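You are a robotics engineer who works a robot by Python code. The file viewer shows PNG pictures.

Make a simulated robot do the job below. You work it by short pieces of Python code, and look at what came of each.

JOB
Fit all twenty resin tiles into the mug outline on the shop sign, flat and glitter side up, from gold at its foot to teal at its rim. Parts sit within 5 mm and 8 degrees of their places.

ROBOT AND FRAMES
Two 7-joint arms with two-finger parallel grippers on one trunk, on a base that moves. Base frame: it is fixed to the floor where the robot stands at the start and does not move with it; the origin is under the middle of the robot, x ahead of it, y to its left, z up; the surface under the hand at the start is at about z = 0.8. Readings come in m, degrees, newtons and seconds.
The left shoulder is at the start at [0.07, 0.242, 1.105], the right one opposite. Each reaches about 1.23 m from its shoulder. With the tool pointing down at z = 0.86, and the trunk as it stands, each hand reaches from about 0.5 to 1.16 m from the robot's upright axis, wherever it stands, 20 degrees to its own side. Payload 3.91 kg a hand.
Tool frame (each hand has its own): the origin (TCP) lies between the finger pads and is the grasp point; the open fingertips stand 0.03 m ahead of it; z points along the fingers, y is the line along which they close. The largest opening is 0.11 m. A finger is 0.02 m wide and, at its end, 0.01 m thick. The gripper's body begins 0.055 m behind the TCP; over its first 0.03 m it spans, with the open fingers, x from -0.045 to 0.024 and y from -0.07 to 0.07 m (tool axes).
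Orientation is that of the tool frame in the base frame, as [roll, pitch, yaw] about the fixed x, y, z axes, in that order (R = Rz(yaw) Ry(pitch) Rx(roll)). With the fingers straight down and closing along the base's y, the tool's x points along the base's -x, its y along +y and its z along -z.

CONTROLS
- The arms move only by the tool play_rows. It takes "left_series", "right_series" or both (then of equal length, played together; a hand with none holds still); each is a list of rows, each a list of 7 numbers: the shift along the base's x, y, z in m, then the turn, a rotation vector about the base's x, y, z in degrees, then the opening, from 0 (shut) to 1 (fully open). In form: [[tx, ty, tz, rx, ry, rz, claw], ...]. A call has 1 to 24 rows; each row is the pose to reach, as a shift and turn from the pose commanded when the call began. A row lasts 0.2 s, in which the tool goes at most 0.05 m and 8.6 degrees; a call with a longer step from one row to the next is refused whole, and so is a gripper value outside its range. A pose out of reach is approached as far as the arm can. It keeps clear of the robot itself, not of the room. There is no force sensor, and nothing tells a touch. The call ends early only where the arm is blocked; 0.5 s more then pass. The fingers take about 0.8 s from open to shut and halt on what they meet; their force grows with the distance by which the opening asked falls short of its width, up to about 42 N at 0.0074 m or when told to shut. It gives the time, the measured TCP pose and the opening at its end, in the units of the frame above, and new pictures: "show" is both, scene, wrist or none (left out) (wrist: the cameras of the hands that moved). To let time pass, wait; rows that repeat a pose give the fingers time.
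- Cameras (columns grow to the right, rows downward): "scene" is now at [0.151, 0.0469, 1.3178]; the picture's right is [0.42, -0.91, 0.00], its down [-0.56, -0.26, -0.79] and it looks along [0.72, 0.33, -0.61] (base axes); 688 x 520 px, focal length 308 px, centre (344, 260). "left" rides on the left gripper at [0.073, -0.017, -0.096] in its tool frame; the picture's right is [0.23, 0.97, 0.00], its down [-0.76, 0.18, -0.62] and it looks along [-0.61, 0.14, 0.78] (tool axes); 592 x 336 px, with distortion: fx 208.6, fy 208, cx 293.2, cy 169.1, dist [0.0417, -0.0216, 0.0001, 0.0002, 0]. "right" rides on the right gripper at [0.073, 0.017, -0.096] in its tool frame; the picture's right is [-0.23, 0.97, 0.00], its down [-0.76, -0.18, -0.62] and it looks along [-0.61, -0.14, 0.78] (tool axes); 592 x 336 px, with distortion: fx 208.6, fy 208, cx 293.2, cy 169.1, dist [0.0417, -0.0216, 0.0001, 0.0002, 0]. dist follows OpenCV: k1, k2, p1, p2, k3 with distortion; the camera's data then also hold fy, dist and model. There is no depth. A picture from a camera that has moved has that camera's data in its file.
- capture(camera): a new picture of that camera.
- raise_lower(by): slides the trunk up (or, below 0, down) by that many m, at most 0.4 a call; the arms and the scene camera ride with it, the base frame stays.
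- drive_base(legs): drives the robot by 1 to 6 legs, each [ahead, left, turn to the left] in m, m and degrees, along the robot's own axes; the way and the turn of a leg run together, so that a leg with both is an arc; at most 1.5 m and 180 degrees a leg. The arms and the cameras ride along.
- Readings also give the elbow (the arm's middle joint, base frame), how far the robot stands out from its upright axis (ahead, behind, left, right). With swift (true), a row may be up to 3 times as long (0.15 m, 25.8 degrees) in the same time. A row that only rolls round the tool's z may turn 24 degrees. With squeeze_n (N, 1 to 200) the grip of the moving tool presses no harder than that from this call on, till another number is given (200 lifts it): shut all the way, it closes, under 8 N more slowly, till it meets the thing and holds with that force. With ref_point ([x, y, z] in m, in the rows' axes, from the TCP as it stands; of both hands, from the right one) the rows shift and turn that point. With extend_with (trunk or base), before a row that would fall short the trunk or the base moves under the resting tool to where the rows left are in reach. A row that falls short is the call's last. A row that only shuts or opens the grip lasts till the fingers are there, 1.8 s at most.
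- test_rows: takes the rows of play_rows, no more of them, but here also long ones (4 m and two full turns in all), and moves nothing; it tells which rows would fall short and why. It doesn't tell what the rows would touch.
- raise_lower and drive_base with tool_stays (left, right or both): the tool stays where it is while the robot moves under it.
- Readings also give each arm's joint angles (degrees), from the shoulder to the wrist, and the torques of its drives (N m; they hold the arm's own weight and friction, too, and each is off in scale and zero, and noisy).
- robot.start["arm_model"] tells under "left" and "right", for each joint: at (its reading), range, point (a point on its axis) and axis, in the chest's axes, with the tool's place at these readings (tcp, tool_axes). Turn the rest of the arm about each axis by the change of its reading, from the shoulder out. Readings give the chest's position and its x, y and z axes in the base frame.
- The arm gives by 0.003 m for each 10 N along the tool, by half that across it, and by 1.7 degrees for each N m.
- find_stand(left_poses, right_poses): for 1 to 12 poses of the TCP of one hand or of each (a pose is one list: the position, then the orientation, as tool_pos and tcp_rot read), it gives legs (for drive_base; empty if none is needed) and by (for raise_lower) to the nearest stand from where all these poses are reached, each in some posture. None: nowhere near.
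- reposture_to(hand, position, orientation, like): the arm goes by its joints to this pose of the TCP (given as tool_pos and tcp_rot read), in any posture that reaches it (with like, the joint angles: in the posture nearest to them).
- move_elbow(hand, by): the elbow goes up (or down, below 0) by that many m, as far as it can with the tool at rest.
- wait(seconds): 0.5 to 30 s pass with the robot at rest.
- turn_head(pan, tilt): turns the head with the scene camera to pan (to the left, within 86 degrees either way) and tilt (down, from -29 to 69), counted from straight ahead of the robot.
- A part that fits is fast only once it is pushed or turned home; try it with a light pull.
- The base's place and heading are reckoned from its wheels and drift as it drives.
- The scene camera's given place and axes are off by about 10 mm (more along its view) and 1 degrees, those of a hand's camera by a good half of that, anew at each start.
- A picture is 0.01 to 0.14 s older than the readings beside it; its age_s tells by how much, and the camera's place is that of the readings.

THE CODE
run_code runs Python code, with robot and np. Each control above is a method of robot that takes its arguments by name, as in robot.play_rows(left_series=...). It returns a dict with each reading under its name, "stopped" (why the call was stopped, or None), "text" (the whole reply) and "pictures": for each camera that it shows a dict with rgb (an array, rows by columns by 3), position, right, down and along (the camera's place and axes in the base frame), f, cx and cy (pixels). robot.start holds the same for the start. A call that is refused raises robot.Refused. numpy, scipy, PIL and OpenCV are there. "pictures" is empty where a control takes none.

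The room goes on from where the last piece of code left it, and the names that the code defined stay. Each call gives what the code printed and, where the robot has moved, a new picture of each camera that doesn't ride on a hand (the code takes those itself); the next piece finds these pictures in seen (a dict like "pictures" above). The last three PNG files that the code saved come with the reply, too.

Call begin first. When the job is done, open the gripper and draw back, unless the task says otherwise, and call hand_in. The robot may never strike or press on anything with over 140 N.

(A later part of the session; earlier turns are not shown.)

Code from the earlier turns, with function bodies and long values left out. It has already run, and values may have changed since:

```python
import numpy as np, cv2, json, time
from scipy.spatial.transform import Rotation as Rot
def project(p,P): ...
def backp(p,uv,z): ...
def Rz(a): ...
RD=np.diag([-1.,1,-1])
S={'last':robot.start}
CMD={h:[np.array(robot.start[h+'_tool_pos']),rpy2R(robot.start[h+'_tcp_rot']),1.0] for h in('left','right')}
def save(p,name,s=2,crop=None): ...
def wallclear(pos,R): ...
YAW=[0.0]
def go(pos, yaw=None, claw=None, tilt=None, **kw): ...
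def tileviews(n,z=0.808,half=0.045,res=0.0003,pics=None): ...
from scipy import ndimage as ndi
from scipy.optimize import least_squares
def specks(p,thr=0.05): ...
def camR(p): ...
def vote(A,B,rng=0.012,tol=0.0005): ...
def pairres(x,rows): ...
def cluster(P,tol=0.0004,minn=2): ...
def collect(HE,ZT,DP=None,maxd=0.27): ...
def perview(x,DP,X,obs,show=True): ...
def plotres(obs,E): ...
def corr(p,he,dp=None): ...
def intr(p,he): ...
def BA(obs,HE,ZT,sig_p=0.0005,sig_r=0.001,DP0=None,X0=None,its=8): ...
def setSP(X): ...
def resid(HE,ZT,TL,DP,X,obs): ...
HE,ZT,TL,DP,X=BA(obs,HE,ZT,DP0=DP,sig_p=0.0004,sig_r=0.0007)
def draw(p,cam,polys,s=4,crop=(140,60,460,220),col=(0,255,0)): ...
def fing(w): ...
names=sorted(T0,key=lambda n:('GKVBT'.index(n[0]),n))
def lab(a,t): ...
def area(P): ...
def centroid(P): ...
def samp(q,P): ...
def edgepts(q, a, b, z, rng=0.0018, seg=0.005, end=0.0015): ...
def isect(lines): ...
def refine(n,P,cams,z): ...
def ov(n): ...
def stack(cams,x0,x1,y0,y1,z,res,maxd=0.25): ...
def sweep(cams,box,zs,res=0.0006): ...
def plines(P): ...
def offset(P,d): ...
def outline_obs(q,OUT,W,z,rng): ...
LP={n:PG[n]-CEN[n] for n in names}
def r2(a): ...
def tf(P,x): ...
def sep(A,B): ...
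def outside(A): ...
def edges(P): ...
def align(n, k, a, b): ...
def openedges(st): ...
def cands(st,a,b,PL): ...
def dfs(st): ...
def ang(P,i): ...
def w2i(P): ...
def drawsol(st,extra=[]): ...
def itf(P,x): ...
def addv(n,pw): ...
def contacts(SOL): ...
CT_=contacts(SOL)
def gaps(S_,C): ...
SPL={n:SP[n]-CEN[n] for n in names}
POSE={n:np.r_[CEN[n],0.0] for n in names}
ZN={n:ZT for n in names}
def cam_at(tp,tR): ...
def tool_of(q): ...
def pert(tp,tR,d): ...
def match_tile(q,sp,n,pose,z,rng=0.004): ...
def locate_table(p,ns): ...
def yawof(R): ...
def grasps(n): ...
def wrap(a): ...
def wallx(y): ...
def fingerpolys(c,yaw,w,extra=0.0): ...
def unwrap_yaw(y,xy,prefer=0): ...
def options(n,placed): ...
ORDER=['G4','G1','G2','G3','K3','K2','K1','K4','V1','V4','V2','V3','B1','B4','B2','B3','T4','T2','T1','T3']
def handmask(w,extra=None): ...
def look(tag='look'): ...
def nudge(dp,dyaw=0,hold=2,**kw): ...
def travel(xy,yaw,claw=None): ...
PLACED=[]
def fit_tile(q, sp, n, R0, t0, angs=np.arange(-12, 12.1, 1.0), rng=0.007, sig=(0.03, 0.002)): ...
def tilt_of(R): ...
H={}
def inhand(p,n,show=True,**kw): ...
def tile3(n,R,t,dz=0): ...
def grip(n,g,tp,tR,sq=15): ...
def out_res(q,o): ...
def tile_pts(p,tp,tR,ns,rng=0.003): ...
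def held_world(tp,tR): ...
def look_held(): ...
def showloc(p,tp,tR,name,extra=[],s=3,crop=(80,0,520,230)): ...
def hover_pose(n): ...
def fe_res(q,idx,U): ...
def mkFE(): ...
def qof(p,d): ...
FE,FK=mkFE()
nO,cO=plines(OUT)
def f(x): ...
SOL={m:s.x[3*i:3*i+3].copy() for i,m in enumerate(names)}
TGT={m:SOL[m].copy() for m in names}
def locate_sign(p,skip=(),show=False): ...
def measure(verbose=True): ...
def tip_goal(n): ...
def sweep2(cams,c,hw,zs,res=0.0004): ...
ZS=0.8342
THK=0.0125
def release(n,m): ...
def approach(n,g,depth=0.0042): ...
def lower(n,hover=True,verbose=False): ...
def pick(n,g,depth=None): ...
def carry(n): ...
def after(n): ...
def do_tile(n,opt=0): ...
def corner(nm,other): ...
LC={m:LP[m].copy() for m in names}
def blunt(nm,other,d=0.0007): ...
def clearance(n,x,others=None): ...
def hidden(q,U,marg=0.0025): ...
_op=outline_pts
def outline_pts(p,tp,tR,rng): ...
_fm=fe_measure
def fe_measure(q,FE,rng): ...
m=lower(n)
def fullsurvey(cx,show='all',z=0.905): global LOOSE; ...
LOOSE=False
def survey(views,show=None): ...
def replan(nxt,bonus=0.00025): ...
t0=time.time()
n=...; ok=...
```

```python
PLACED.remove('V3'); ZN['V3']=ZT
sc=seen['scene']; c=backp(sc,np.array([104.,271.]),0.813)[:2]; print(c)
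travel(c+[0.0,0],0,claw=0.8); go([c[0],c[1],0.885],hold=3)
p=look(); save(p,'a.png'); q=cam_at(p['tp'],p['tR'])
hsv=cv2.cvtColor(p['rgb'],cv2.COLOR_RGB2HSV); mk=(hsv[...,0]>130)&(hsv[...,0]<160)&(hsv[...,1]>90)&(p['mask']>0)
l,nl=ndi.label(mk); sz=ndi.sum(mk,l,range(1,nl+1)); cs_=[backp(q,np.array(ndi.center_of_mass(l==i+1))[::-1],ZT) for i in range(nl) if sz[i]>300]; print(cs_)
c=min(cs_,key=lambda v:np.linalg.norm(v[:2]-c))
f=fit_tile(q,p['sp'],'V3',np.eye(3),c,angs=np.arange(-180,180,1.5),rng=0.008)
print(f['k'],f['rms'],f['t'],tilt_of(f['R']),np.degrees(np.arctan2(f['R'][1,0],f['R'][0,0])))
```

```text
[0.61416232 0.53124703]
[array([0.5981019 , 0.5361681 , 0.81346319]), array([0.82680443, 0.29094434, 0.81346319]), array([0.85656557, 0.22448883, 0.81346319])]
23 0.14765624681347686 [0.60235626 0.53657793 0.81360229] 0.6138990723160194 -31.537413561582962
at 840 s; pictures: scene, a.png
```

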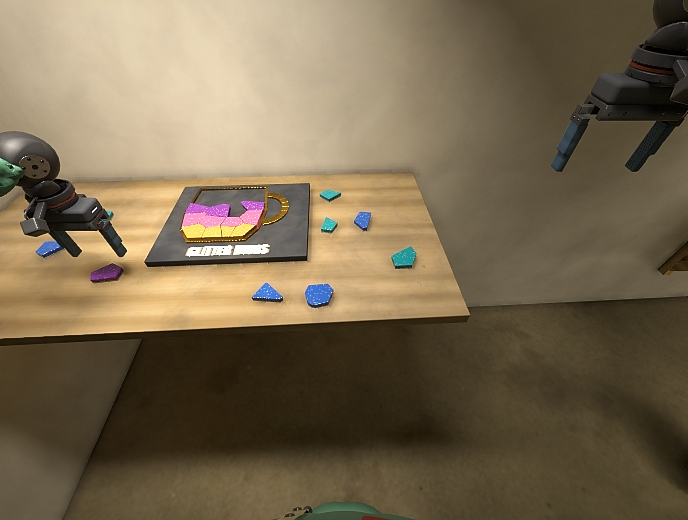

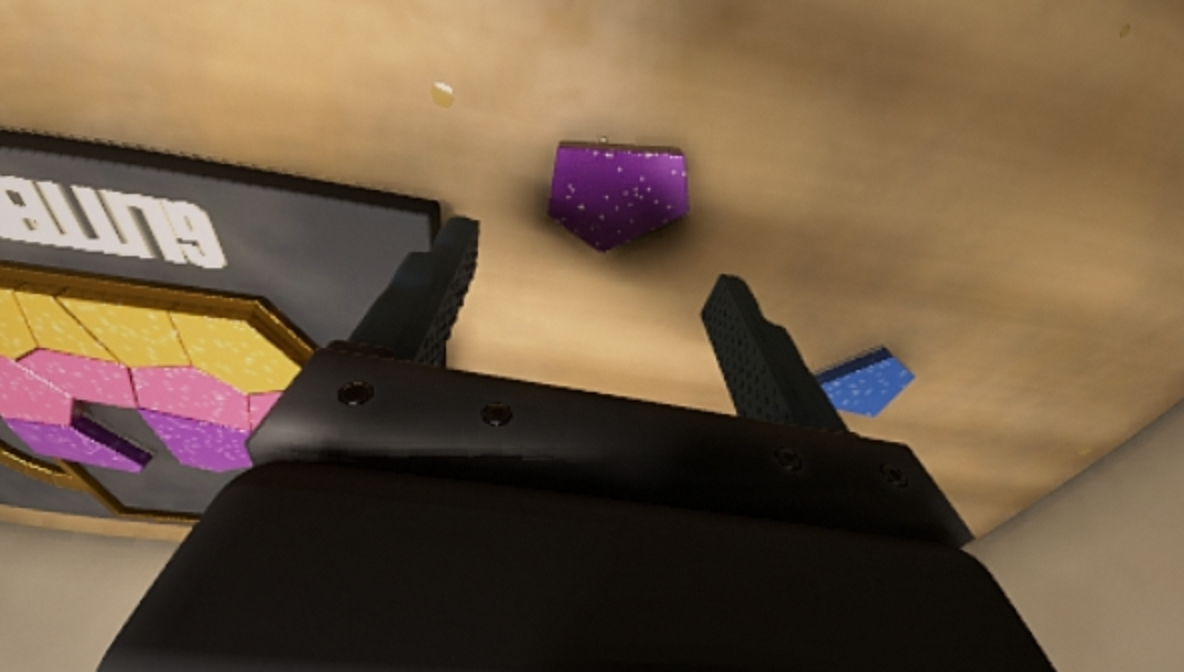

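```python
POSE['V3']=np.r_[f['t'][:2],np.arctan2(f['R'][1,0],f['R'][0,0])]
def glide(pos,yaw=None,step=0.022,astep=6.0,minclear=0.008):
    # eased move of the left hand, for carrying
    yaw=YAW[0] if yaw is None else yaw; p0,R0,c0=CMD['left']; pos=np.asarray(pos,float); dp=pos-p0; dy=yaw-YAW[0]
    cl=min(wallclear(p0+dp*t,Rz(YAW[0]+dy*t)@RD) for t in np.linspace(0.05,1,20)); assert cl>minclear,('wall',cl)
    N=max(np.linalg.norm(dp)/step,abs(dy)/astep); nseg=int(np.ceil(N/19+1e-9))
    for sgi in range(nseg):
        k=int(np.ceil(N/nseg))+3; w=np.minimum(np.minimum(np.arange(1,k+1),np.arange(k,0,-1)),4).astype(float); u=np.cumsum(w)/w.sum()/nseg
        r=robot.play_rows(left_series=[[*map(float,dp*t),0.,0.,float(dy*t),float(c0)] for t in u]); S['last']=r
        CMD['left']=[CMD['left'][0]+dp/nseg,Rz(dy/nseg)@CMD['left'][1],c0]; YAW[0]+=dy/nseg
        assert not r['stopped'],r['text']
        assert abs(r['left_width']-H['g']['w'])<0.003,('tile lost',r['left_width'])
    return r
ZC=0.886
def carry(n):
    xy,y=hover_pose(n); p0=CMD['left'][0].copy(); glide([p0[0],p0[1],ZC],step=0.012,minclear=0.006)
    a=np.array([min(p0[0],wallx(p0[1])-0.14),p0[1],ZC]); b=np.array([min(xy[0],wallx(xy[1])-0.14),xy[1],ZC])
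    if a[0]<p0[0]: glide(a)
    glide(b,y)
    if b[0]<xy[0]: glide([xy[0],xy[1],ZC])
    go([xy[0],xy[1],ZS+THK+0.008+H['t'][2]],hold=3,step=0.006,minclear=0.008)
_measure=measure
def measure(verbose=True):
    assert abs(S['last']['left_width']-H['g']['w'])<0.003,('tile lost',S['last']['left_width'])
    return _measure(verbose)
def pick(n,g,depth=None):
    p,tp,tR=approach(n,g,depth or 0.0053)
    grip(n,g,tp,tR); r=nudge([0,0,0.015],step=0.005); p=look(); f=inhand(p,n)
    assert f is not None and abs(r['left_width']-g['w'])<0.003 and tilt_of(f['R'])<3 and f['t'][2]<0.0265,('bad grip',r['left_width'])
    H['R'],H['t']=f['R'],f['t']; H['fits']=[f]
O=options('V3',PLACED); print([(c,g['k'],round(g['y1']),round(g['y2'])) for c,g in O])
k=[i for i,(c,g) in enumerate(O) if g['k']==1][0]
do_tile('V3',k)
```

```text
[(np.float64(3.5), 0, 26, -66), (np.float64(3.6), 1, 100, 8), (np.float64(3.7), 2, -179, 89), (np.float64(3.7), 2, 1, -91), (np.float64(4.7), 1, -80, -172), (np.float64(8.0), 4, -49, -141)]
== V3
  plan: V3 shift [-0.05 -0.07] 0.33 deg, clear 0.99; least joint left 0.99
  grasp edge 1 yaw 100 8 over
left at [0.6074 0.5381 0.856 ] err mm [0.9 2.2 1.8] deg [-0.    0.   -0.12] w 0.0609 j [60.2, 83.2, -66.0, 116.6, 84.2, -86.2, 132.8]
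  pick err [ 0.25 -0.19 -0.04] 0.05 specks 26 steps 4 elbow z 1.0811
  width 0.046 want 0.0464
  in hand: shift [-0.44  0.11 -0.16] turn [ 0.11  0.41 -0.18] t [-1.6  3.9 24.6] tilt 0.5 k 24/28 rms 0.13
  in hand: shift [ 0.04 -0.01 -0.06] turn [-0.03 -0.19 -0.03] t [-1.6  3.9 24.5] tilt 0.3 k 23/28 rms 0.10
   19.7:-0.9,-0.6 15.3:-1.0,0.3 15.6:0.1,0.0 12.8:0.1,-0.4 11.3:0.1,-0.6 8.6:0.2,0.0 6.6:0.1,0.8 6.2:0.2,0.6 6.2:0.2,0.6 5.9:0.2,-0.6 6.6:-0.8,-0.8 6.2:-0.8,-0.0 6.2:-0.8,-0.0 6.8:0.2,-0.2
  end: err [ 0.2  -0.17] 0.01 deg  drop 6.8 tip 1.2 clear 0.79 tilt 0.1 | sd [0.03 0.03 0.04] pts 2/9/217 res 0.35 d [ 0.4  0.3 -0.3]
  released, width 0.0519
  V3 moved [0.17 0.4 ] 0.04 deg; off its place [-0.08  0.5 ] 0.37 deg; clear 0.91; tilt 0.4 dz 0.1 views 2
  glitter plane z 0.8345; not seen: []
at 880 s; pictures: scene, s.png
```

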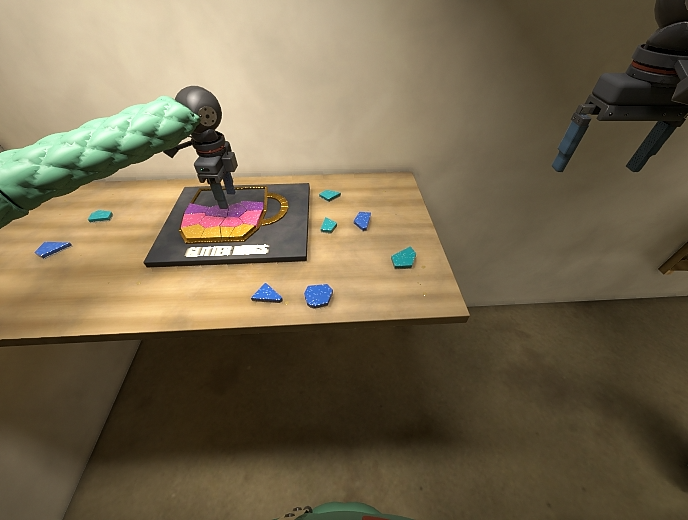

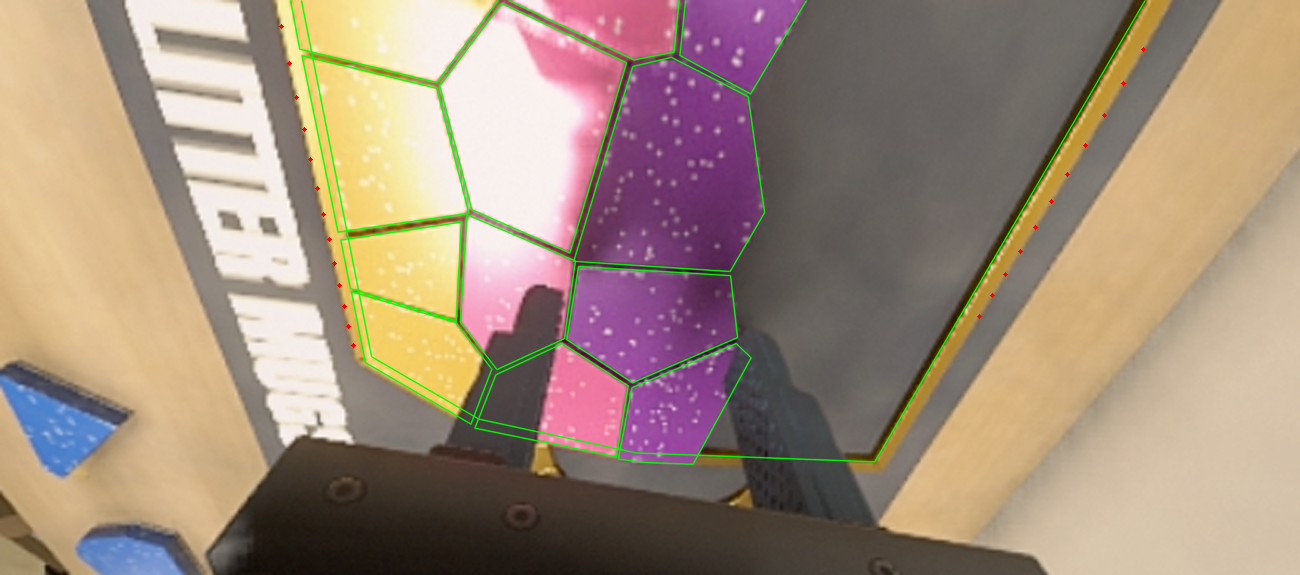

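```python
def do_k(n,ks):
    O=options(n,PLACED); print([(float(c),g['k'],round(g['y1']),round(g['y2']),round(g['w']*1000)) for c,g in O])
    for k in ks:
        c=[i for i,(c,g) in enumerate(O) if g['k']==k]
        if c: return do_tile(n,c[0])
    raise ValueError('no such grasp')
Vs=fullsurvey(0.80,show=True)
ok=do_k('B1',[2]) and do_k('B4',[2]); print(ok)
```

```text
V3 moved [-0.01 -0.01] 0.11 deg; off its place [-0.09  0.49] 0.48 deg; clear 0.96; tilt 0.7 dz 0.0 views 4
  glitter plane z 0.8344; not seen: []
[(3.2, 2, 88, 21, 47), (3.5, 1, 139, 72, 49), (3.8, 1, -41, -108, 49), (4.1, 2, -92, -159, 47), (10.9, 3, 1, -66, 63)]
== B1
  plan: B1 shift [-0.53 -0.01] 0.14 deg, clear 1.24; least joint left 1.18
  grasp edge 2 yaw 88 21 over
  pick err [-0.06 -0.34  0.39] 0.13 specks 42 steps 4 elbow z 1.0753
  width 0.0474 want 0.0472
  in hand: shift [-0.5   0.15 -0.18] turn [-0.39 -0.23 -0.33] t [-0.4 -4.9 24.1] tilt 0.3 k 26/27 rms 0.06
  in hand: shift [ 0.05 -0.02 -0.07] turn [-0.12 -0.02 -0.  ] t [-0.4 -4.9 24.1] tilt 0.4 k 26/27 rms 0.06
   20.6:-0.9,0.1 15.1:-0.3,0.2 12.7:-0.3,0.1 10.3:-0.3,-1.1 9.8:-0.3,-0.7 8.3:-0.3,-0.3 7.4:-0.3,0.5 6.8:0.6,-0.2 6.3:-0.4,-0.7 6.8:-0.4,-0.4 6.3:-0.4,0.1 6.4:-0.4,0.0 6.3:0.5,-0.2
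  end: err [ 0.49 -0.23] -0.11 deg  drop 6.3 tip 0.4 clear 0.78 tilt 0.4 | sd [0.03 0.04 0.06] pts 29/22/71 res 0.49 d [-0.3 -0.  -1.8]
  released, width 0.053
  B1 moved [-0.28 -0.46] 0.09 deg; off its place [-1.3  -0.25] 0.33 deg; clear 0.83; tilt 0.4 dz -0.4 views 2
  glitter plane z 0.8342; not seen: ['G2', 'K1', 'V2', 'V3']
[(3.5, 3, 83, -62, 68), (3.8, 3, -97, 118, 68), (6.6, 2, -193, 21, 38), (7.5, 2, -13, -159, 38)]
== B4
  plan: B4 shift [-0.62  0.25] 0.20 deg, clear 1.17; least joint left 1.15
  grasp edge 2 yaw -193 21 over
  pick err [-0.    0.07 -0.06] -0.06 specks 42 steps 5 elbow z 1.012
  width 0.0383 want 0.0385
  in hand: shift [ 0.4   0.09 -0.05] turn [-0.36  0.09  0.01] t [10.2  2.9 24.7] tilt 0.3 k 27/30 rms 0.10
  in hand: shift [ 0.06 -0.04 -0.13] turn [-0.04 -0.16  0.04] t [10.3  2.8 24.6] tilt 0.4 k 27/30 rms 0.12
   20.2:-1.1,-0.4 15.6:-0.2,0.2 12.3:-0.2,0.4 9.4:-0.3,-0.2 8.0:-0.3,0.4 6.6:-0.3,0.0 6.1:-0.4,-0.4 5.7:-0.4,0.2 5.8:0.6,0.4 5.9:0.6,0.4 5.9:0.6,0.4 6.1:-0.5,-0.5 5.6:0.5,0.1
  end: err [0.48 0.07] -0.03 deg  drop 5.6 tip 0.5 clear 0.72 tilt 0.2 | sd [0.02 0.04 0.04] pts 13/32/104 res 0.34 d [ 0.3  0.9 -0.1]
  released, width 0.0442
  B4 moved [0.06 0.48] 0.10 deg; off its place [-1.04  0.65] 0.32 deg; clear 0.85; tilt 0.6 dz -0.1 views 2
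  glitter plane z 0.8344; not seen: ['V2', 'V3']
True
at 975 s; pictures: scene, s.png
```

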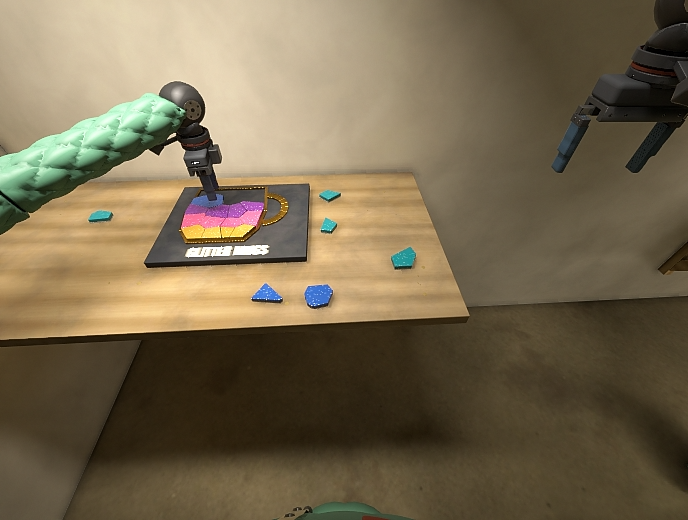

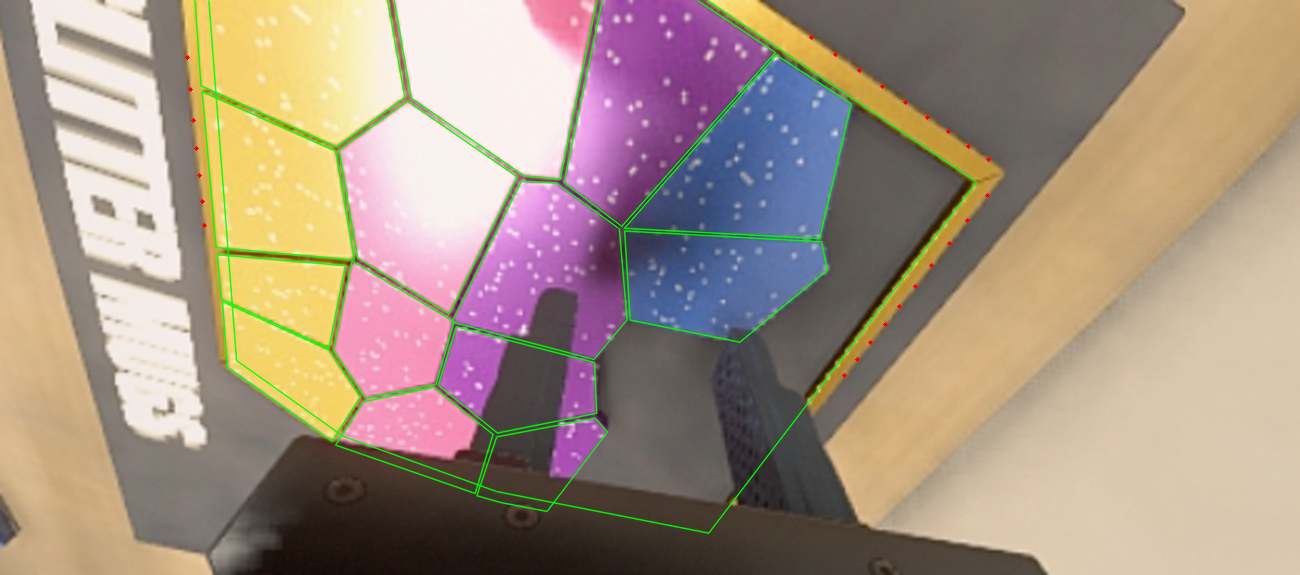

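```python
ok=do_k('B2',[3]) and do_k('B3',[6,4]); print(ok)
```

```text
[(4.4, 3, -209, 9, 56), (5.5, 3, -29, -171, 56), (7.2, 2, -134, 84, 46), (7.3, 2, 46, -96, 46)]
== B2
  plan: B2 shift [-0.52 -0.08] 0.05 deg, clear 1.26; least joint left 1.12
  grasp edge 3 yaw -209 9 over
  pick err [ 0.18  0.57 -0.23] 0.23 specks 55 steps 2 elbow z 0.9974
  width 0.0562 want 0.0557
  in hand: shift [-0.09  0.44  0.74] turn [-0.    0.22 -0.17] t [-4.  -7.  25.7] tilt 0.2 k 20/20 rms 0.13
  in hand: shift [-0.08 -0.02  0.14] turn [ 0.09 -0.53 -0.1 ] t [-4.1 -7.  25.8] tilt 0.3 k 20/20 rms 0.14
   21.3:-1.1,0.1 15.3:-0.1,-0.3 13.2:-0.0,0.4 10.0:-0.0,0.1 7.7:-0.0,-0.2 5.8:-0.0,-0.4 5.8:-0.1,-0.4 5.4:0.0,0.5 5.4:-0.0,0.5 4.9:0.0,0.3
  end: err [0.01 0.27] -0.22 deg  drop 4.9 tip 0.5 clear 0.91 tilt 0.7 | sd [0.03 0.03 0.05] pts 0/11/267 res 0.34 d [1.1 1.3 0. ]
  released, width 0.0621
  B2 moved [-0.06  0.1 ] 0.24 deg; off its place [-0.59 -0.26] 0.50 deg; clear 0.92; tilt 0.1 dz 1.4 views 2
  glitter plane z 0.8344; not seen: ['G4']
[(3.5, 0, -161, -66, 60), (3.8, 0, 19, 114, 60), (4.5, 4, -16, 80, 55), (4.6, 4, -196, -100, 55), (4.9, 5, -141, -46, 62), (4.9, 6, -83, 12, 53)]
== B3
  plan: B3 shift [-0.45  0.52] 0.25 deg, clear 1.11; least joint left 1.10
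  grasp edge 6 yaw -83 12 over
  pick err [ 0.09 -0.36 -0.11] 0.2 specks 33 steps 4 elbow z 0.9717
  width 0.0528 want 0.0529
  in hand: shift [-0.13 -0.06 -0.15] turn [-0.15 -0.34 -0.08] t [-5.6  2.  24.7] tilt 0.5 k 32/37 rms 0.10
  in hand: shift [ 0.04 -0.01 -0.07] turn [ 0.12  0.01 -0.02] t [-5.6  2.  24.6] tilt 0.5 k 31/37 rms 0.10
   20.3:-0.9,-0.3 15.6:-0.9,0.3 15.1:0.1,0.0 12.9:-0.4,0.5 10.2:-0.5,-0.1 7.9:0.5,0.4 7.5:0.4,0.2 5.9:0.4,-0.2 6.5:-0.6,-0.3 6.5:-0.6,-0.4 6.5:-0.6,-0.4 6.1:0.4,0.4 6.1:0.4,0.4 5.7:0.4,0.2 5.7:0.4,0.1
  end: err [0.44 0.15] -0.00 deg  drop 5.7 tip 0.2 clear 0.65 tilt 0.6 | sd [0.02 0.02 0.04] pts 2/14/215 res 0.33 d [ 1.8  0.2 -0.1]
  released, width 0.0588
  B3 moved [ 0.5  -0.06] -0.02 deg; off its place [-0.39  0.32] 0.24 deg; clear 1.26; tilt 0.1 dz 0.2 views 2
  glitter plane z 0.8344; not seen: ['G4', 'K1']
True
at 1052 s; pictures: scene, s.png
```

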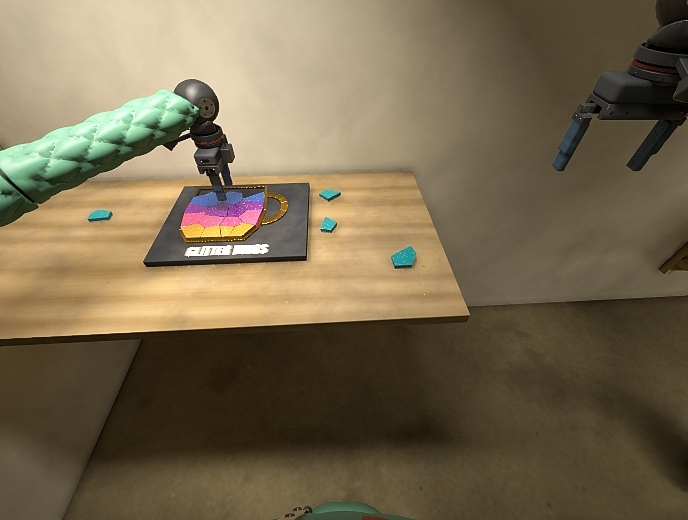

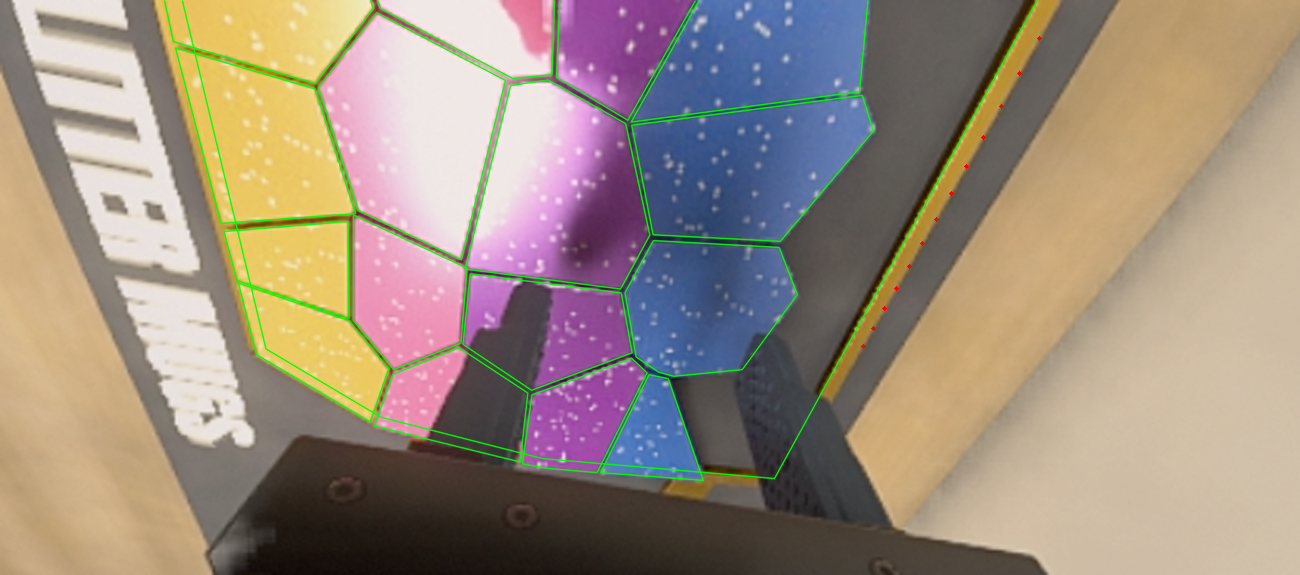

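```python
Vs=fullsurvey(0.85,show='all')
ok=do_k('T4',[1]) and do_k('T2',[4,2]); print(ok)
```

```text
G4 moved [0.2  0.15] -0.23 deg; off its place [-0.29  0.53] -0.21 deg; clear 0.74; tilt 1.6 dz -0.9 views 1
  G1 moved [0.1  0.13] 0.04 deg; off its place [-0.36  0.69] -0.22 deg; clear 0.95; tilt 0.4 dz -0.7 views 2
  G2 moved [0.1 0.1] -0.01 deg; off its place [-0.4  0.7] -0.23 deg; clear 0.74; tilt 0.4 dz 0.5 views 2
  G3 moved [0.11 0.13] 0.04 deg; off its place [-0.04 -0.  ] 0.15 deg; clear 0.87; tilt 0.8 dz 0.6 views 2
  K2 moved [0.04 0.09] -0.29 deg; off its place [-0.89  0.77] -0.20 deg; clear 0.90; tilt 0.1 dz -0.3 views 3
  K1 moved [0.06 0.01] -0.26 deg; off its place [-0.33 -0.31] 0.22 deg; clear 0.73; tilt 0.4 dz 0.0 views 1
  K4 moved [0.1  0.11] 0.06 deg; off its place [0.06 0.14] 0.12 deg; clear 0.48; tilt 0.2 dz 0.2 views 3
  V1 moved [0.01 0.08] 0.01 deg; off its place [-0.51  0.15] 0.07 deg; clear 0.60; tilt 0.7 dz -0.4 views 3
  V4 moved [0.03 0.08] -0.01 deg; off its place [-0.79  0.41] 0.42 deg; clear 0.48; tilt 0.6 dz 0.0 views 4
  V2 moved [0.05 0.05] 0.03 deg; off its place [-0.43 -0.52] 0.04 deg; clear 0.45; tilt 0.2 dz 0.4 views 3
  V3 moved [0.04 0.09] -0.10 deg; off its place [-0.2  0.5] 0.24 deg; clear 0.72; tilt 0.3 dz -0.2 views 4
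  B1 moved [0.01 0.07] 0.05 deg; off its place [-1.42 -0.04] 0.53 deg; clear 0.60; tilt 0.1 dz 0.2 views 3
  B4 moved [0.03 0.1 ] -0.09 deg; off its place [-1.07  0.74] 0.19 deg; clear 0.70; tilt 0.3 dz -0.2 views 4
  B2 moved [0.05 0.05] -0.06 deg; off its place [-0.56 -0.14] 0.50 deg; clear 1.04; tilt 0.3 dz 0.5 views 3
  B3 moved [0.03 0.1 ] 0.04 deg; off its place [-0.37  0.42] 0.27 deg; clear 1.28; tilt 0.3 dz -0.0 views 4
  glitter plane z 0.8345; not seen: ['K3']
[(4.7, 0, -48, -182, 40), (5.2, 1, 68, -66, 43), (5.5, 1, -112, 114, 43), (6.8, 2, 93, -41, 46)]
== T4
  plan: T4 shift [-0.47  0.3 ] 0.36 deg, clear 1.00; least joint left 1.00
  grasp edge 1 yaw 68 -66 over
  pick err [-0.35  0.04 -0.16] -0.01 specks 42 steps 3 elbow z 0.9844
  width 0.0429 want 0.0427
  in hand: shift [-0.13 -0.2  -0.16] turn [ 0.27 -0.22  0.25] t [-5.  -3.1 24.7] tilt 0.2 k 22/23 rms 0.08
  in hand: shift [-0.07  0.02  0.11] turn [ 0.14 -0.15 -0.  ] t [-5.1 -3.1 24.8] tilt 0.4 k 22/23 rms 0.10
   20.0:-0.4,-0.5 15.2:-0.5,0.2 12.8:-0.6,-0.9 12.4:-0.6,0.4 10.1:-0.1,-0.4 8.0:-0.0,-0.5 6.4:-0.0,0.0 5.9:-0.1,0.5 5.5:-1.0,-0.1 5.9:-0.1,0.3
  end: err [-0.06  0.33] 0.06 deg  drop 5.9 tip 1.0 clear 1.25 tilt 0.5 | sd [0.03 0.05 0.08] pts 1/10/194 res 0.34 d [-0.8  0.4  0.2]
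  released, width 0.0489
  T4 moved [-0.12  0.27] -0.05 deg; off its place [-0.54  0.23] 0.25 deg; clear 1.10; tilt 0.7 dz 0.2 views 2
  glitter plane z 0.8344; not seen: ['G4', 'B2']
[(3.4, 4, -236, -57, 49), (4.9, 2, -202, -23, 52)]
== T2
  plan: T2 shift [-0.61  0.  ] 0.39 deg, clear 1.46; least joint left 1.33
  grasp edge 4 yaw -236 -57 over
  pick err [-0.31 -0.15  0.06] -0.21 specks 27 steps 4 elbow z 1.0191
  width 0.0491 want 0.0489
  in hand: shift [-0.45 -0.06  0.43] turn [-0.03  0.44  0.14] t [-0.6 -4.1 25. ] tilt 0.3 k 29/31 rms 0.17
  in hand: shift [-0.12  0.02  0.26] turn [ 0.08 -0.16 -0.04] t [-0.8 -4.1 25.3] tilt 0.2 k 28/31 rms 0.16
left at [0.897  0.2634 0.8687] err mm [ 2.5 -0.3  1.8] deg [ 0.17  0.11 -0.22] w 0.0491 j [78.0, 41.1, -75.8, 84.8, 80.2, -95.1, -14.5]
   21.4:-2.0,-0.4 15.6:0.4,0.2 13.4:-0.2,-0.1 11.0:-0.3,-0.3 8.7:-0.4,0.5 6.2:0.5,0.2 5.8:0.5,0.0 5.2:0.5,-0.2 5.9:0.4,-0.4 5.4:-0.6,0.4 5.9:-0.6,0.2 5.3:0.3,0.0 5.9:0.3,-0.2
  end: err [ 0.29 -0.22] 0.09 deg  drop 5.9 tip 0.7 clear 1.32 tilt 0.3 | sd [0.04 0.04 0.07] pts 12/16/95 res 0.37 d [-1.  -0.5 -0. ]
  released, width 0.0552
  T2 moved [0.88 0.68] -0.16 deg; off its place [-0.02  0.91] 0.14 deg; clear 1.21; tilt 0.4 dz 0.5 views 2
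  glitter plane z 0.8344; not seen: ['G2', 'B1', 'B4', 'T4']
True
at 1150 s; pictures: scene, s.png
```

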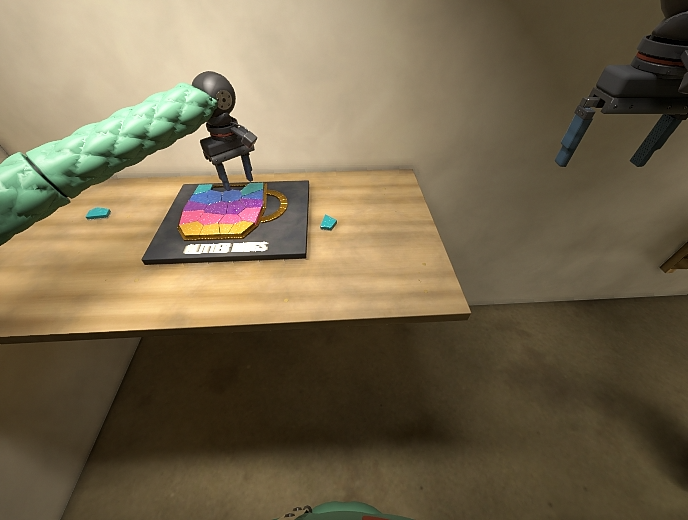

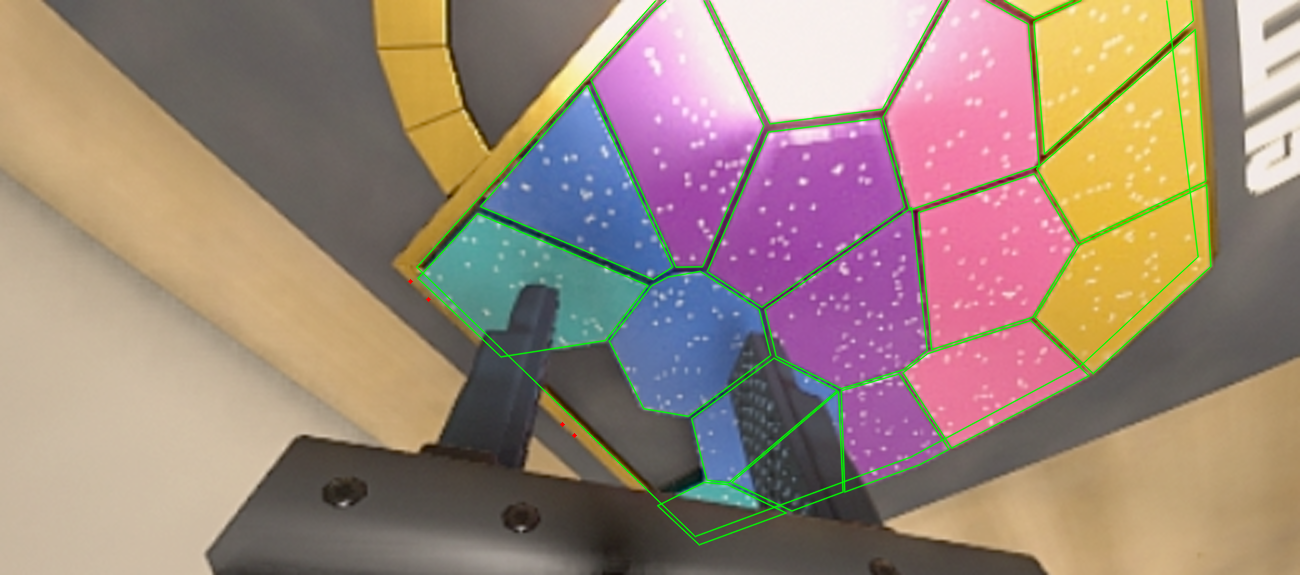

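```python
Vs=survey([[0.875,0.32,0.897,-60],[0.885,0.32,0.897,0],[0.875,0.31,0.897,70]],show=None)
ok=do_k('T1',[1]); print(ok)
replan('T3'); print({m:round(sep(tf(LC['T3'],TGT['T3']),tf(LC[m],POSE[m]))*1000,2) for m in ['T1','T2','B3']})
```

```text
T2 moved [ 0.01 -0.04] -0.11 deg; off its place [-0.01  0.87] 0.03 deg; clear 1.22; tilt 0.2 dz 0.2 views 3
  glitter plane z 0.8344; not seen: []
[(5.9, 1, 100, -87, 40), (5.9, 1, -80, 93, 40), (8.7, 0, -169, 4, 50), (9.9, 0, 11, -176, 50)]
== T1
  plan: T1 shift [-0.34  0.61] 0.16 deg, clear 1.04; least joint left 1.04
  grasp edge 1 yaw 100 -87 over
left at [0.8164 0.6713 0.854 ] err mm [ 3.  -1.4 -0.2] deg [ 0.18  0.13 -0.22] w 0.0552 j [69.6, 66.0, -66.7, 78.2, 80.8, -92.5, 110.3]
  pick err [ 0.01 -0.73  0.1 ] 0.18 specks 22 steps 4 elbow z 1.0309
  width 0.0406 want 0.0403
  in hand: shift [-0.26 -0.   -0.14] turn [ 0.25 -0.09  0.01] t [ 7.2  3.3 24.4] tilt 0.1 k 22/24 rms 0.09
  in hand: shift [ 0.03 -0.01 -0.06] turn [ 0.06 -0.18 -0.  ] t [ 7.2  3.3 24.4] tilt 0.3 k 21/24 rms 0.08
   20.8:-1.5,-1.3 15.7:-0.5,-0.2 12.6:-0.6,0.6 10.3:-0.6,0.0 7.8:0.3,0.7 6.5:0.2,-0.1
  end: err [ 0.23 -0.06] -0.09 deg  drop 6.5 tip 0.9 clear 0.98 tilt 0.3 | sd [0.02 0.04 0.07] pts 8/9/244 res 0.43 d [ 0.4 -0.2 -0.5]
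  released, width 0.0467
  T1 moved [-0.01  0.55] 0.05 deg; off its place [-0.58  1.22] 0.30 deg; clear 0.74; tilt 0.5 dz 0.0 views 2
  glitter plane z 0.8344; not seen: ['G4']
True
  plan: T3 shift [-0.2   1.01] 0.14 deg, clear 1.39; least joint left 1.39
{'T1': np.float64(1.74), 'T2': np.float64(1.47), 'B3': np.float64(1.55)}
at 1196 s; pictures: scene, s.png
```

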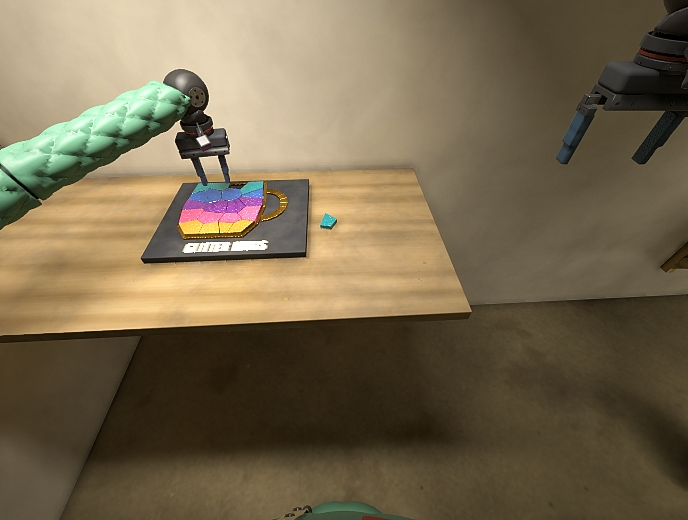

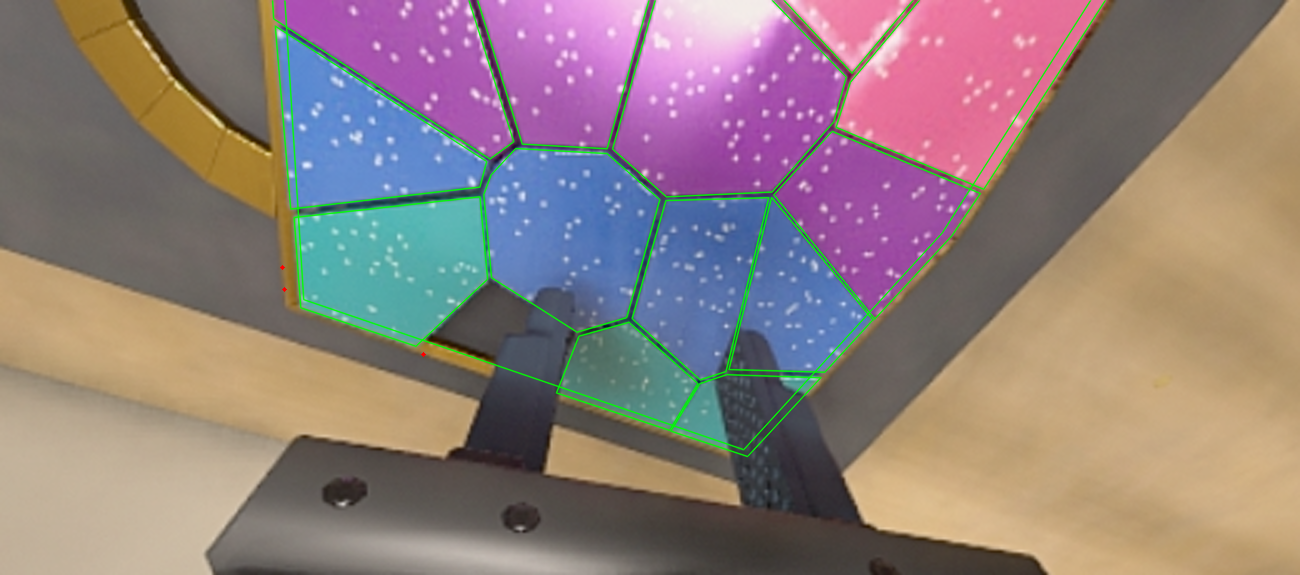

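```python
ok=do_k('T3',[2]); print(ok)
```

```text
[(3.4, 2, 52, -23, 46), (6.4, 3, -12, -87, 36), (6.4, 3, -192, 93, 36)]
== T3
  plan: T3 shift [-0.2   1.01] 0.14 deg, clear 1.39; least joint left 1.39
  grasp edge 2 yaw 52 -23 over
  pick err [-0.24  0.41 -0.06] 0.35 specks 19 steps 4 elbow z 0.9777
  width 0.0456 want 0.0457
  in hand: shift [ 0.52 -0.37 -0.48] turn [-0.98 -0.08  0.15] t [ 1.  -3.8 24.3] tilt 0.9 k 18/19 rms 0.12
  in hand: shift [-0.03  0.01  0.06] turn [ 0.   -0.01 -0.03] t [ 1.  -3.8 24.3] tilt 0.9 k 18/19 rms 0.13
   20.8:-1.3,0.2 15.3:0.2,-0.1 13.7:0.1,-0.4 10.6:-0.4,-0.8 8.0:-0.4,-0.8 6.7:-0.0,-0.1
  end: err [-0.05 -0.08] 0.21 deg  drop 6.7 tip 0.9 clear 1.26 tilt 0.7 | sd [0.02 0.03 0.04] pts 9/21/177 res 0.31 d [-0.5 -1.6  0.2]
  released, width 0.0519
  T3 moved [0.1  0.15] 0.15 deg; off its place [-0.06  1.24] 0.07 deg; clear 1.21; tilt 1.1 dz -0.7 views 2
  glitter plane z 0.8342; not seen: ['G2', 'G3', 'K1', 'K4', 'V3', 'T2']
True
at 1227 s; pictures: scene, s.png
```

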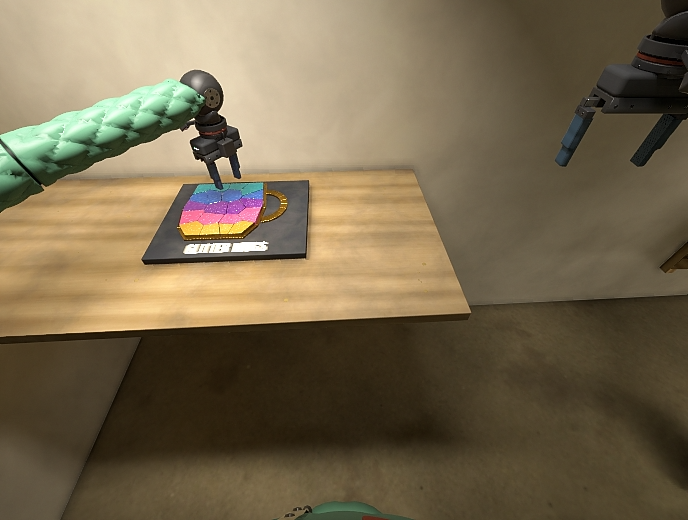

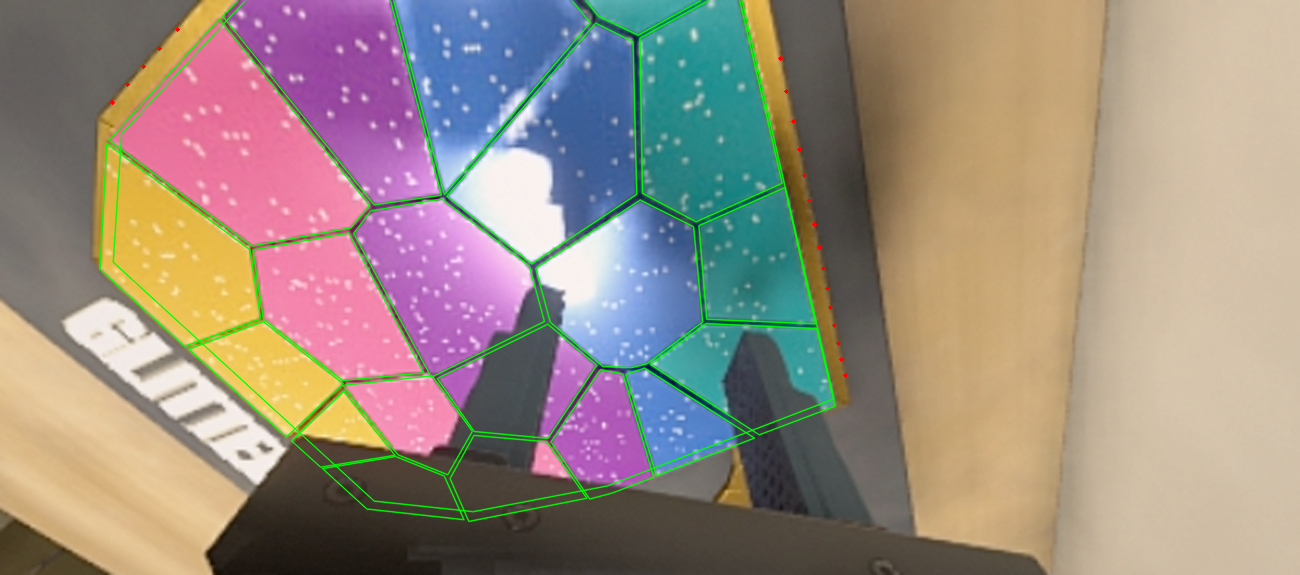

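```python
go([0.84,0.32,0.905],claw=1.0,hold=3)
LOOSE=True
Vs=survey([[0.83,0.30,0.905,-90],[0.76,0.32,0.905,-180],[0.75,0.29,0.905,-90],[0.76,0.33,0.905,0],[0.87,0.32,0.905,0],[0.86,0.34,0.905,90],[0.76,0.35,0.905,90]],show=None)
LOOSE=False
for m in ORDER:
    ob=[(cam_at(*pert(p['tp'],p['tR'],p['d'])),p['F'][m]) for p in Vs if m in p['F']]
    R0=Rz(np.degrees(POSE[m][2])); t0_=np.r_[POSE[m][:2],0.8344]; L=np.c_[SPL[m],np.zeros(len(SPL[m]))]
    f=lambda x: np.concatenate([(project(q,L[F['a']]@(Rot.from_rotvec(x[:3]).as_matrix()@R0).T+t0_+x[3:])-F['U']).ravel()/0.2 for q,F in ob])
    s=least_squares(f,np.zeros(6),loss='soft_l1',x_scale=np.r_[[0.02]*3,[0.001]*3])
    print('%s views %d  off %.1f mm %.1f deg  height %+.2f mm  tilt %.1f deg'%(m,len(ob),np.linalg.norm(POSE[m][:2]+s.x[3:5]-SOL[m][:2])*1000,wrap(np.degrees(POSE[m][2]+s.x[2]-SOL[m][2])),s.x[5]*1000,np.degrees(np.linalg.norm(s.x[:2]))))
cams=[]
for p in Vs:
    p['f32']=p['rgb'].astype(np.float32); cams.append(qof(p,p['d']))
st=stack(cams,0.63,0.96,0.13,0.47,0.8342,0.0004,0.26); save(np.nan_to_num(np.nanmedian(st,0)).clip(0,255).astype(np.uint8),'a.png',1.2)
```

```text
T3 moved [-0.07 -0.15] -0.06 deg; off its place [-0.13  1.09] 0.02 deg; clear 1.27; tilt 0.3 dz -0.1 views 4
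  glitter plane z 0.8344; not seen: []
G4 views 4  off 0.6 mm -0.0 deg  height -0.08 mm  tilt 0.6 deg
G1 views 6  off 0.8 mm -0.3 deg  height +0.00 mm  tilt 0.6 deg
G2 views 4  off 0.8 mm -0.2 deg  height -0.02 mm  tilt 0.5 deg
G3 views 4  off 0.2 mm -0.2 deg  height -0.06 mm  tilt 1.0 deg
K3 views 4  off 0.6 mm 0.2 deg  height -0.07 mm  tilt 0.6 deg
K2 views 5  off 1.2 mm -0.1 deg  height -0.04 mm  tilt 0.3 deg
K1 views 5  off 0.6 mm 0.5 deg  height -0.02 mm  tilt 0.1 deg
K4 views 4  off 0.1 mm 0.1 deg  height -0.05 mm  tilt 0.1 deg
V1 views 4  off 0.5 mm 0.1 deg  height +0.03 mm  tilt 0.1 deg
V4 views 7  off 0.9 mm 0.4 deg  height -0.02 mm  tilt 0.1 deg
V2 views 5  off 0.8 mm -0.1 deg  height +0.05 mm  tilt 0.2 deg
V3 views 7  off 0.4 mm 0.3 deg  height -0.02 mm  tilt 0.0 deg
B1 views 4  off 1.4 mm 0.4 deg  height -0.05 mm  tilt 0.4 deg
B4 views 6  off 1.3 mm 0.2 deg  height -0.02 mm  tilt 0.2 deg
B2 views 3  off 0.8 mm 0.5 deg  height +0.03 mm  tilt 1.0 deg
B3 views 6  off 0.5 mm 0.3 deg  height -0.02 mm  tilt 0.1 deg
T4 views 4  off 0.8 mm 0.1 deg  height -0.01 mm  tilt 0.2 deg
T2 views 3  off 0.7 mm 0.3 deg  height +0.09 mm  tilt 1.0 deg
T1 views 5  off 1.3 mm 0.1 deg  height +0.02 mm  tilt 0.3 deg
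T3 views 4  off 1.1 mm -0.1 deg  height -0.12 mm  tilt 0.4 deg
at 1245 s; pictures: scene, a.png
```

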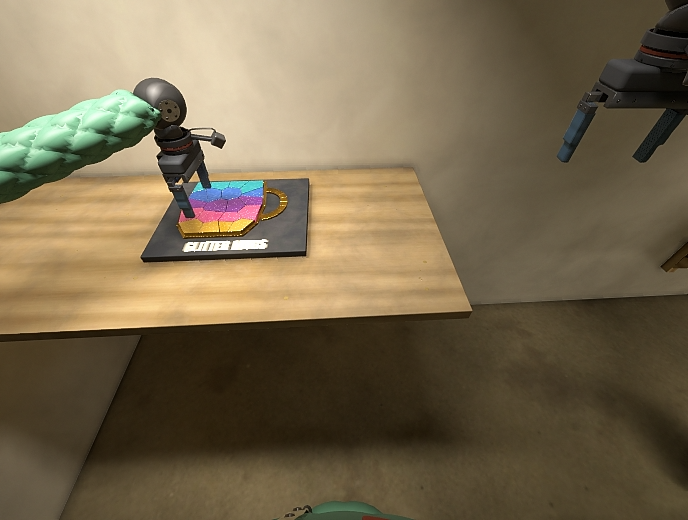

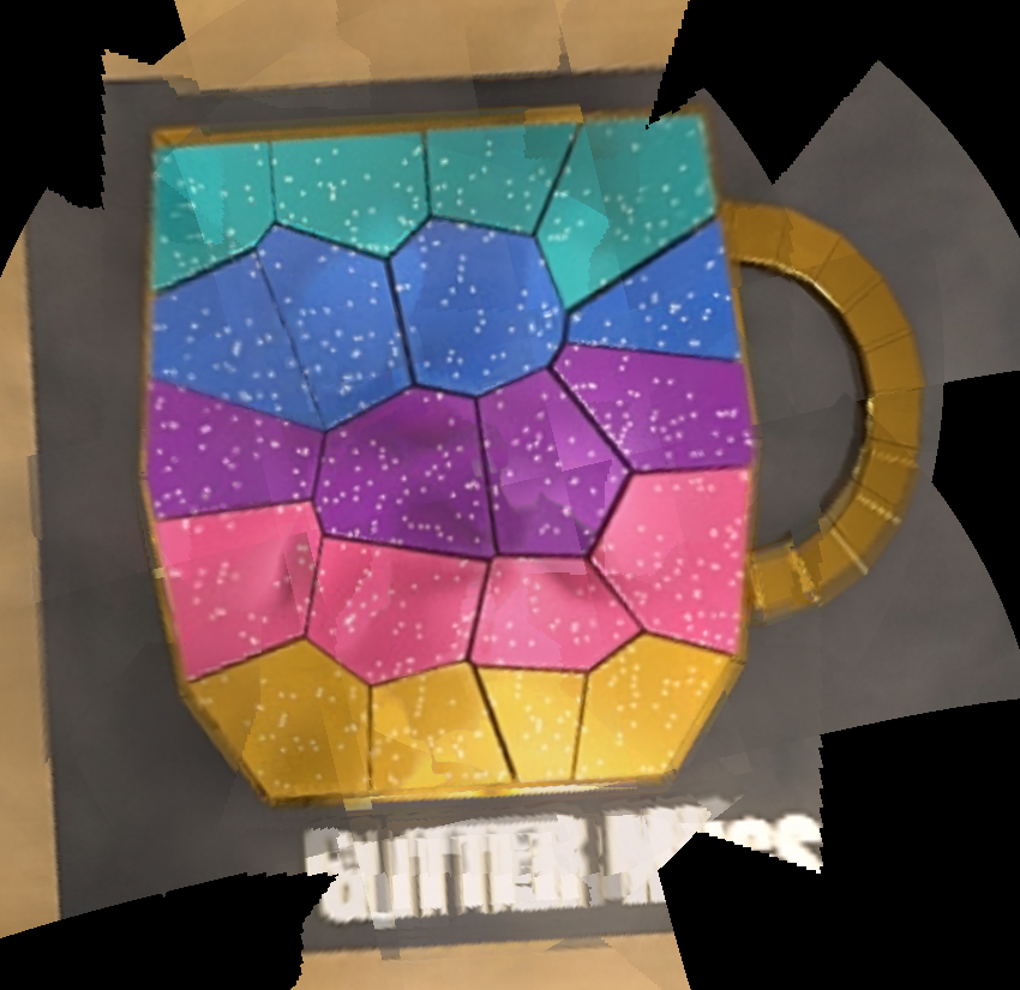

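```python
go([0.74,0.36,0.98]); go([0.6,0.6,1.04],0,claw=1.0)
r=robot.wait(seconds=2.0); S['last']=r
r=robot.turn_head(pan=20,tilt=38); save(r['pictures']['scene'],'a.png',3,crop=(170,150,570,370)); print(r['left_tool_pos'],r['left_width'],r['right_tool_pos'],r['right_width'])
```

```text
[0.5995, 0.5991, 1.0411] 0.1096 [0.5989, -0.4013, 1.1017] 0.1099
at 1252 s; pictures: scene, a.png
```

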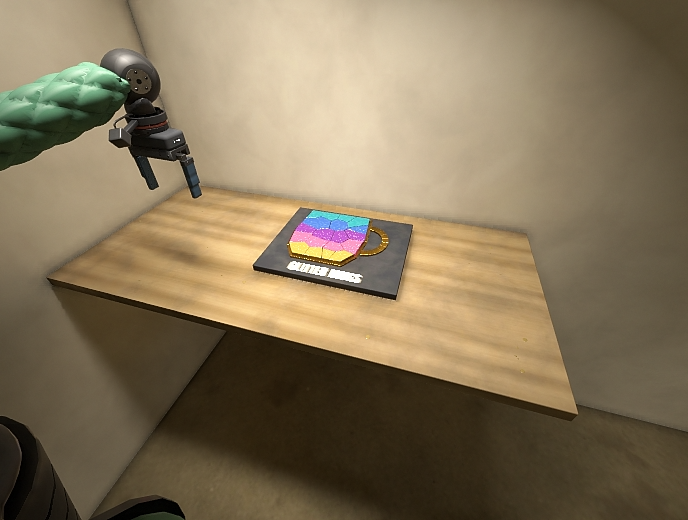

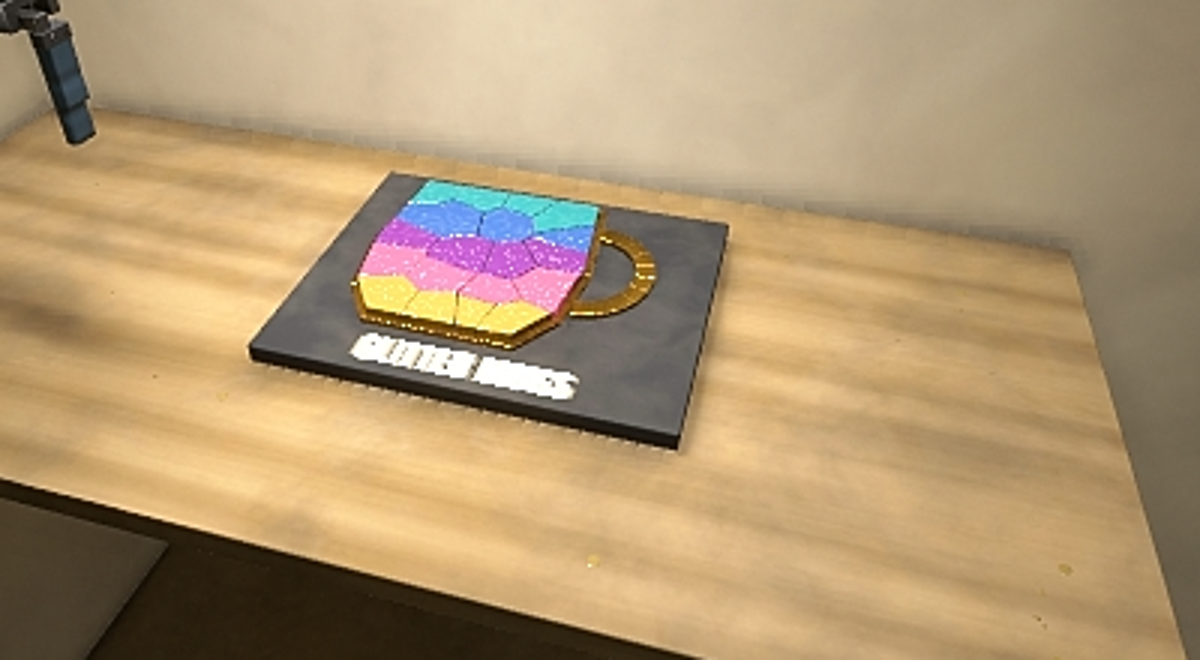

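Request:
hand_in()

```text
Handed in.
```

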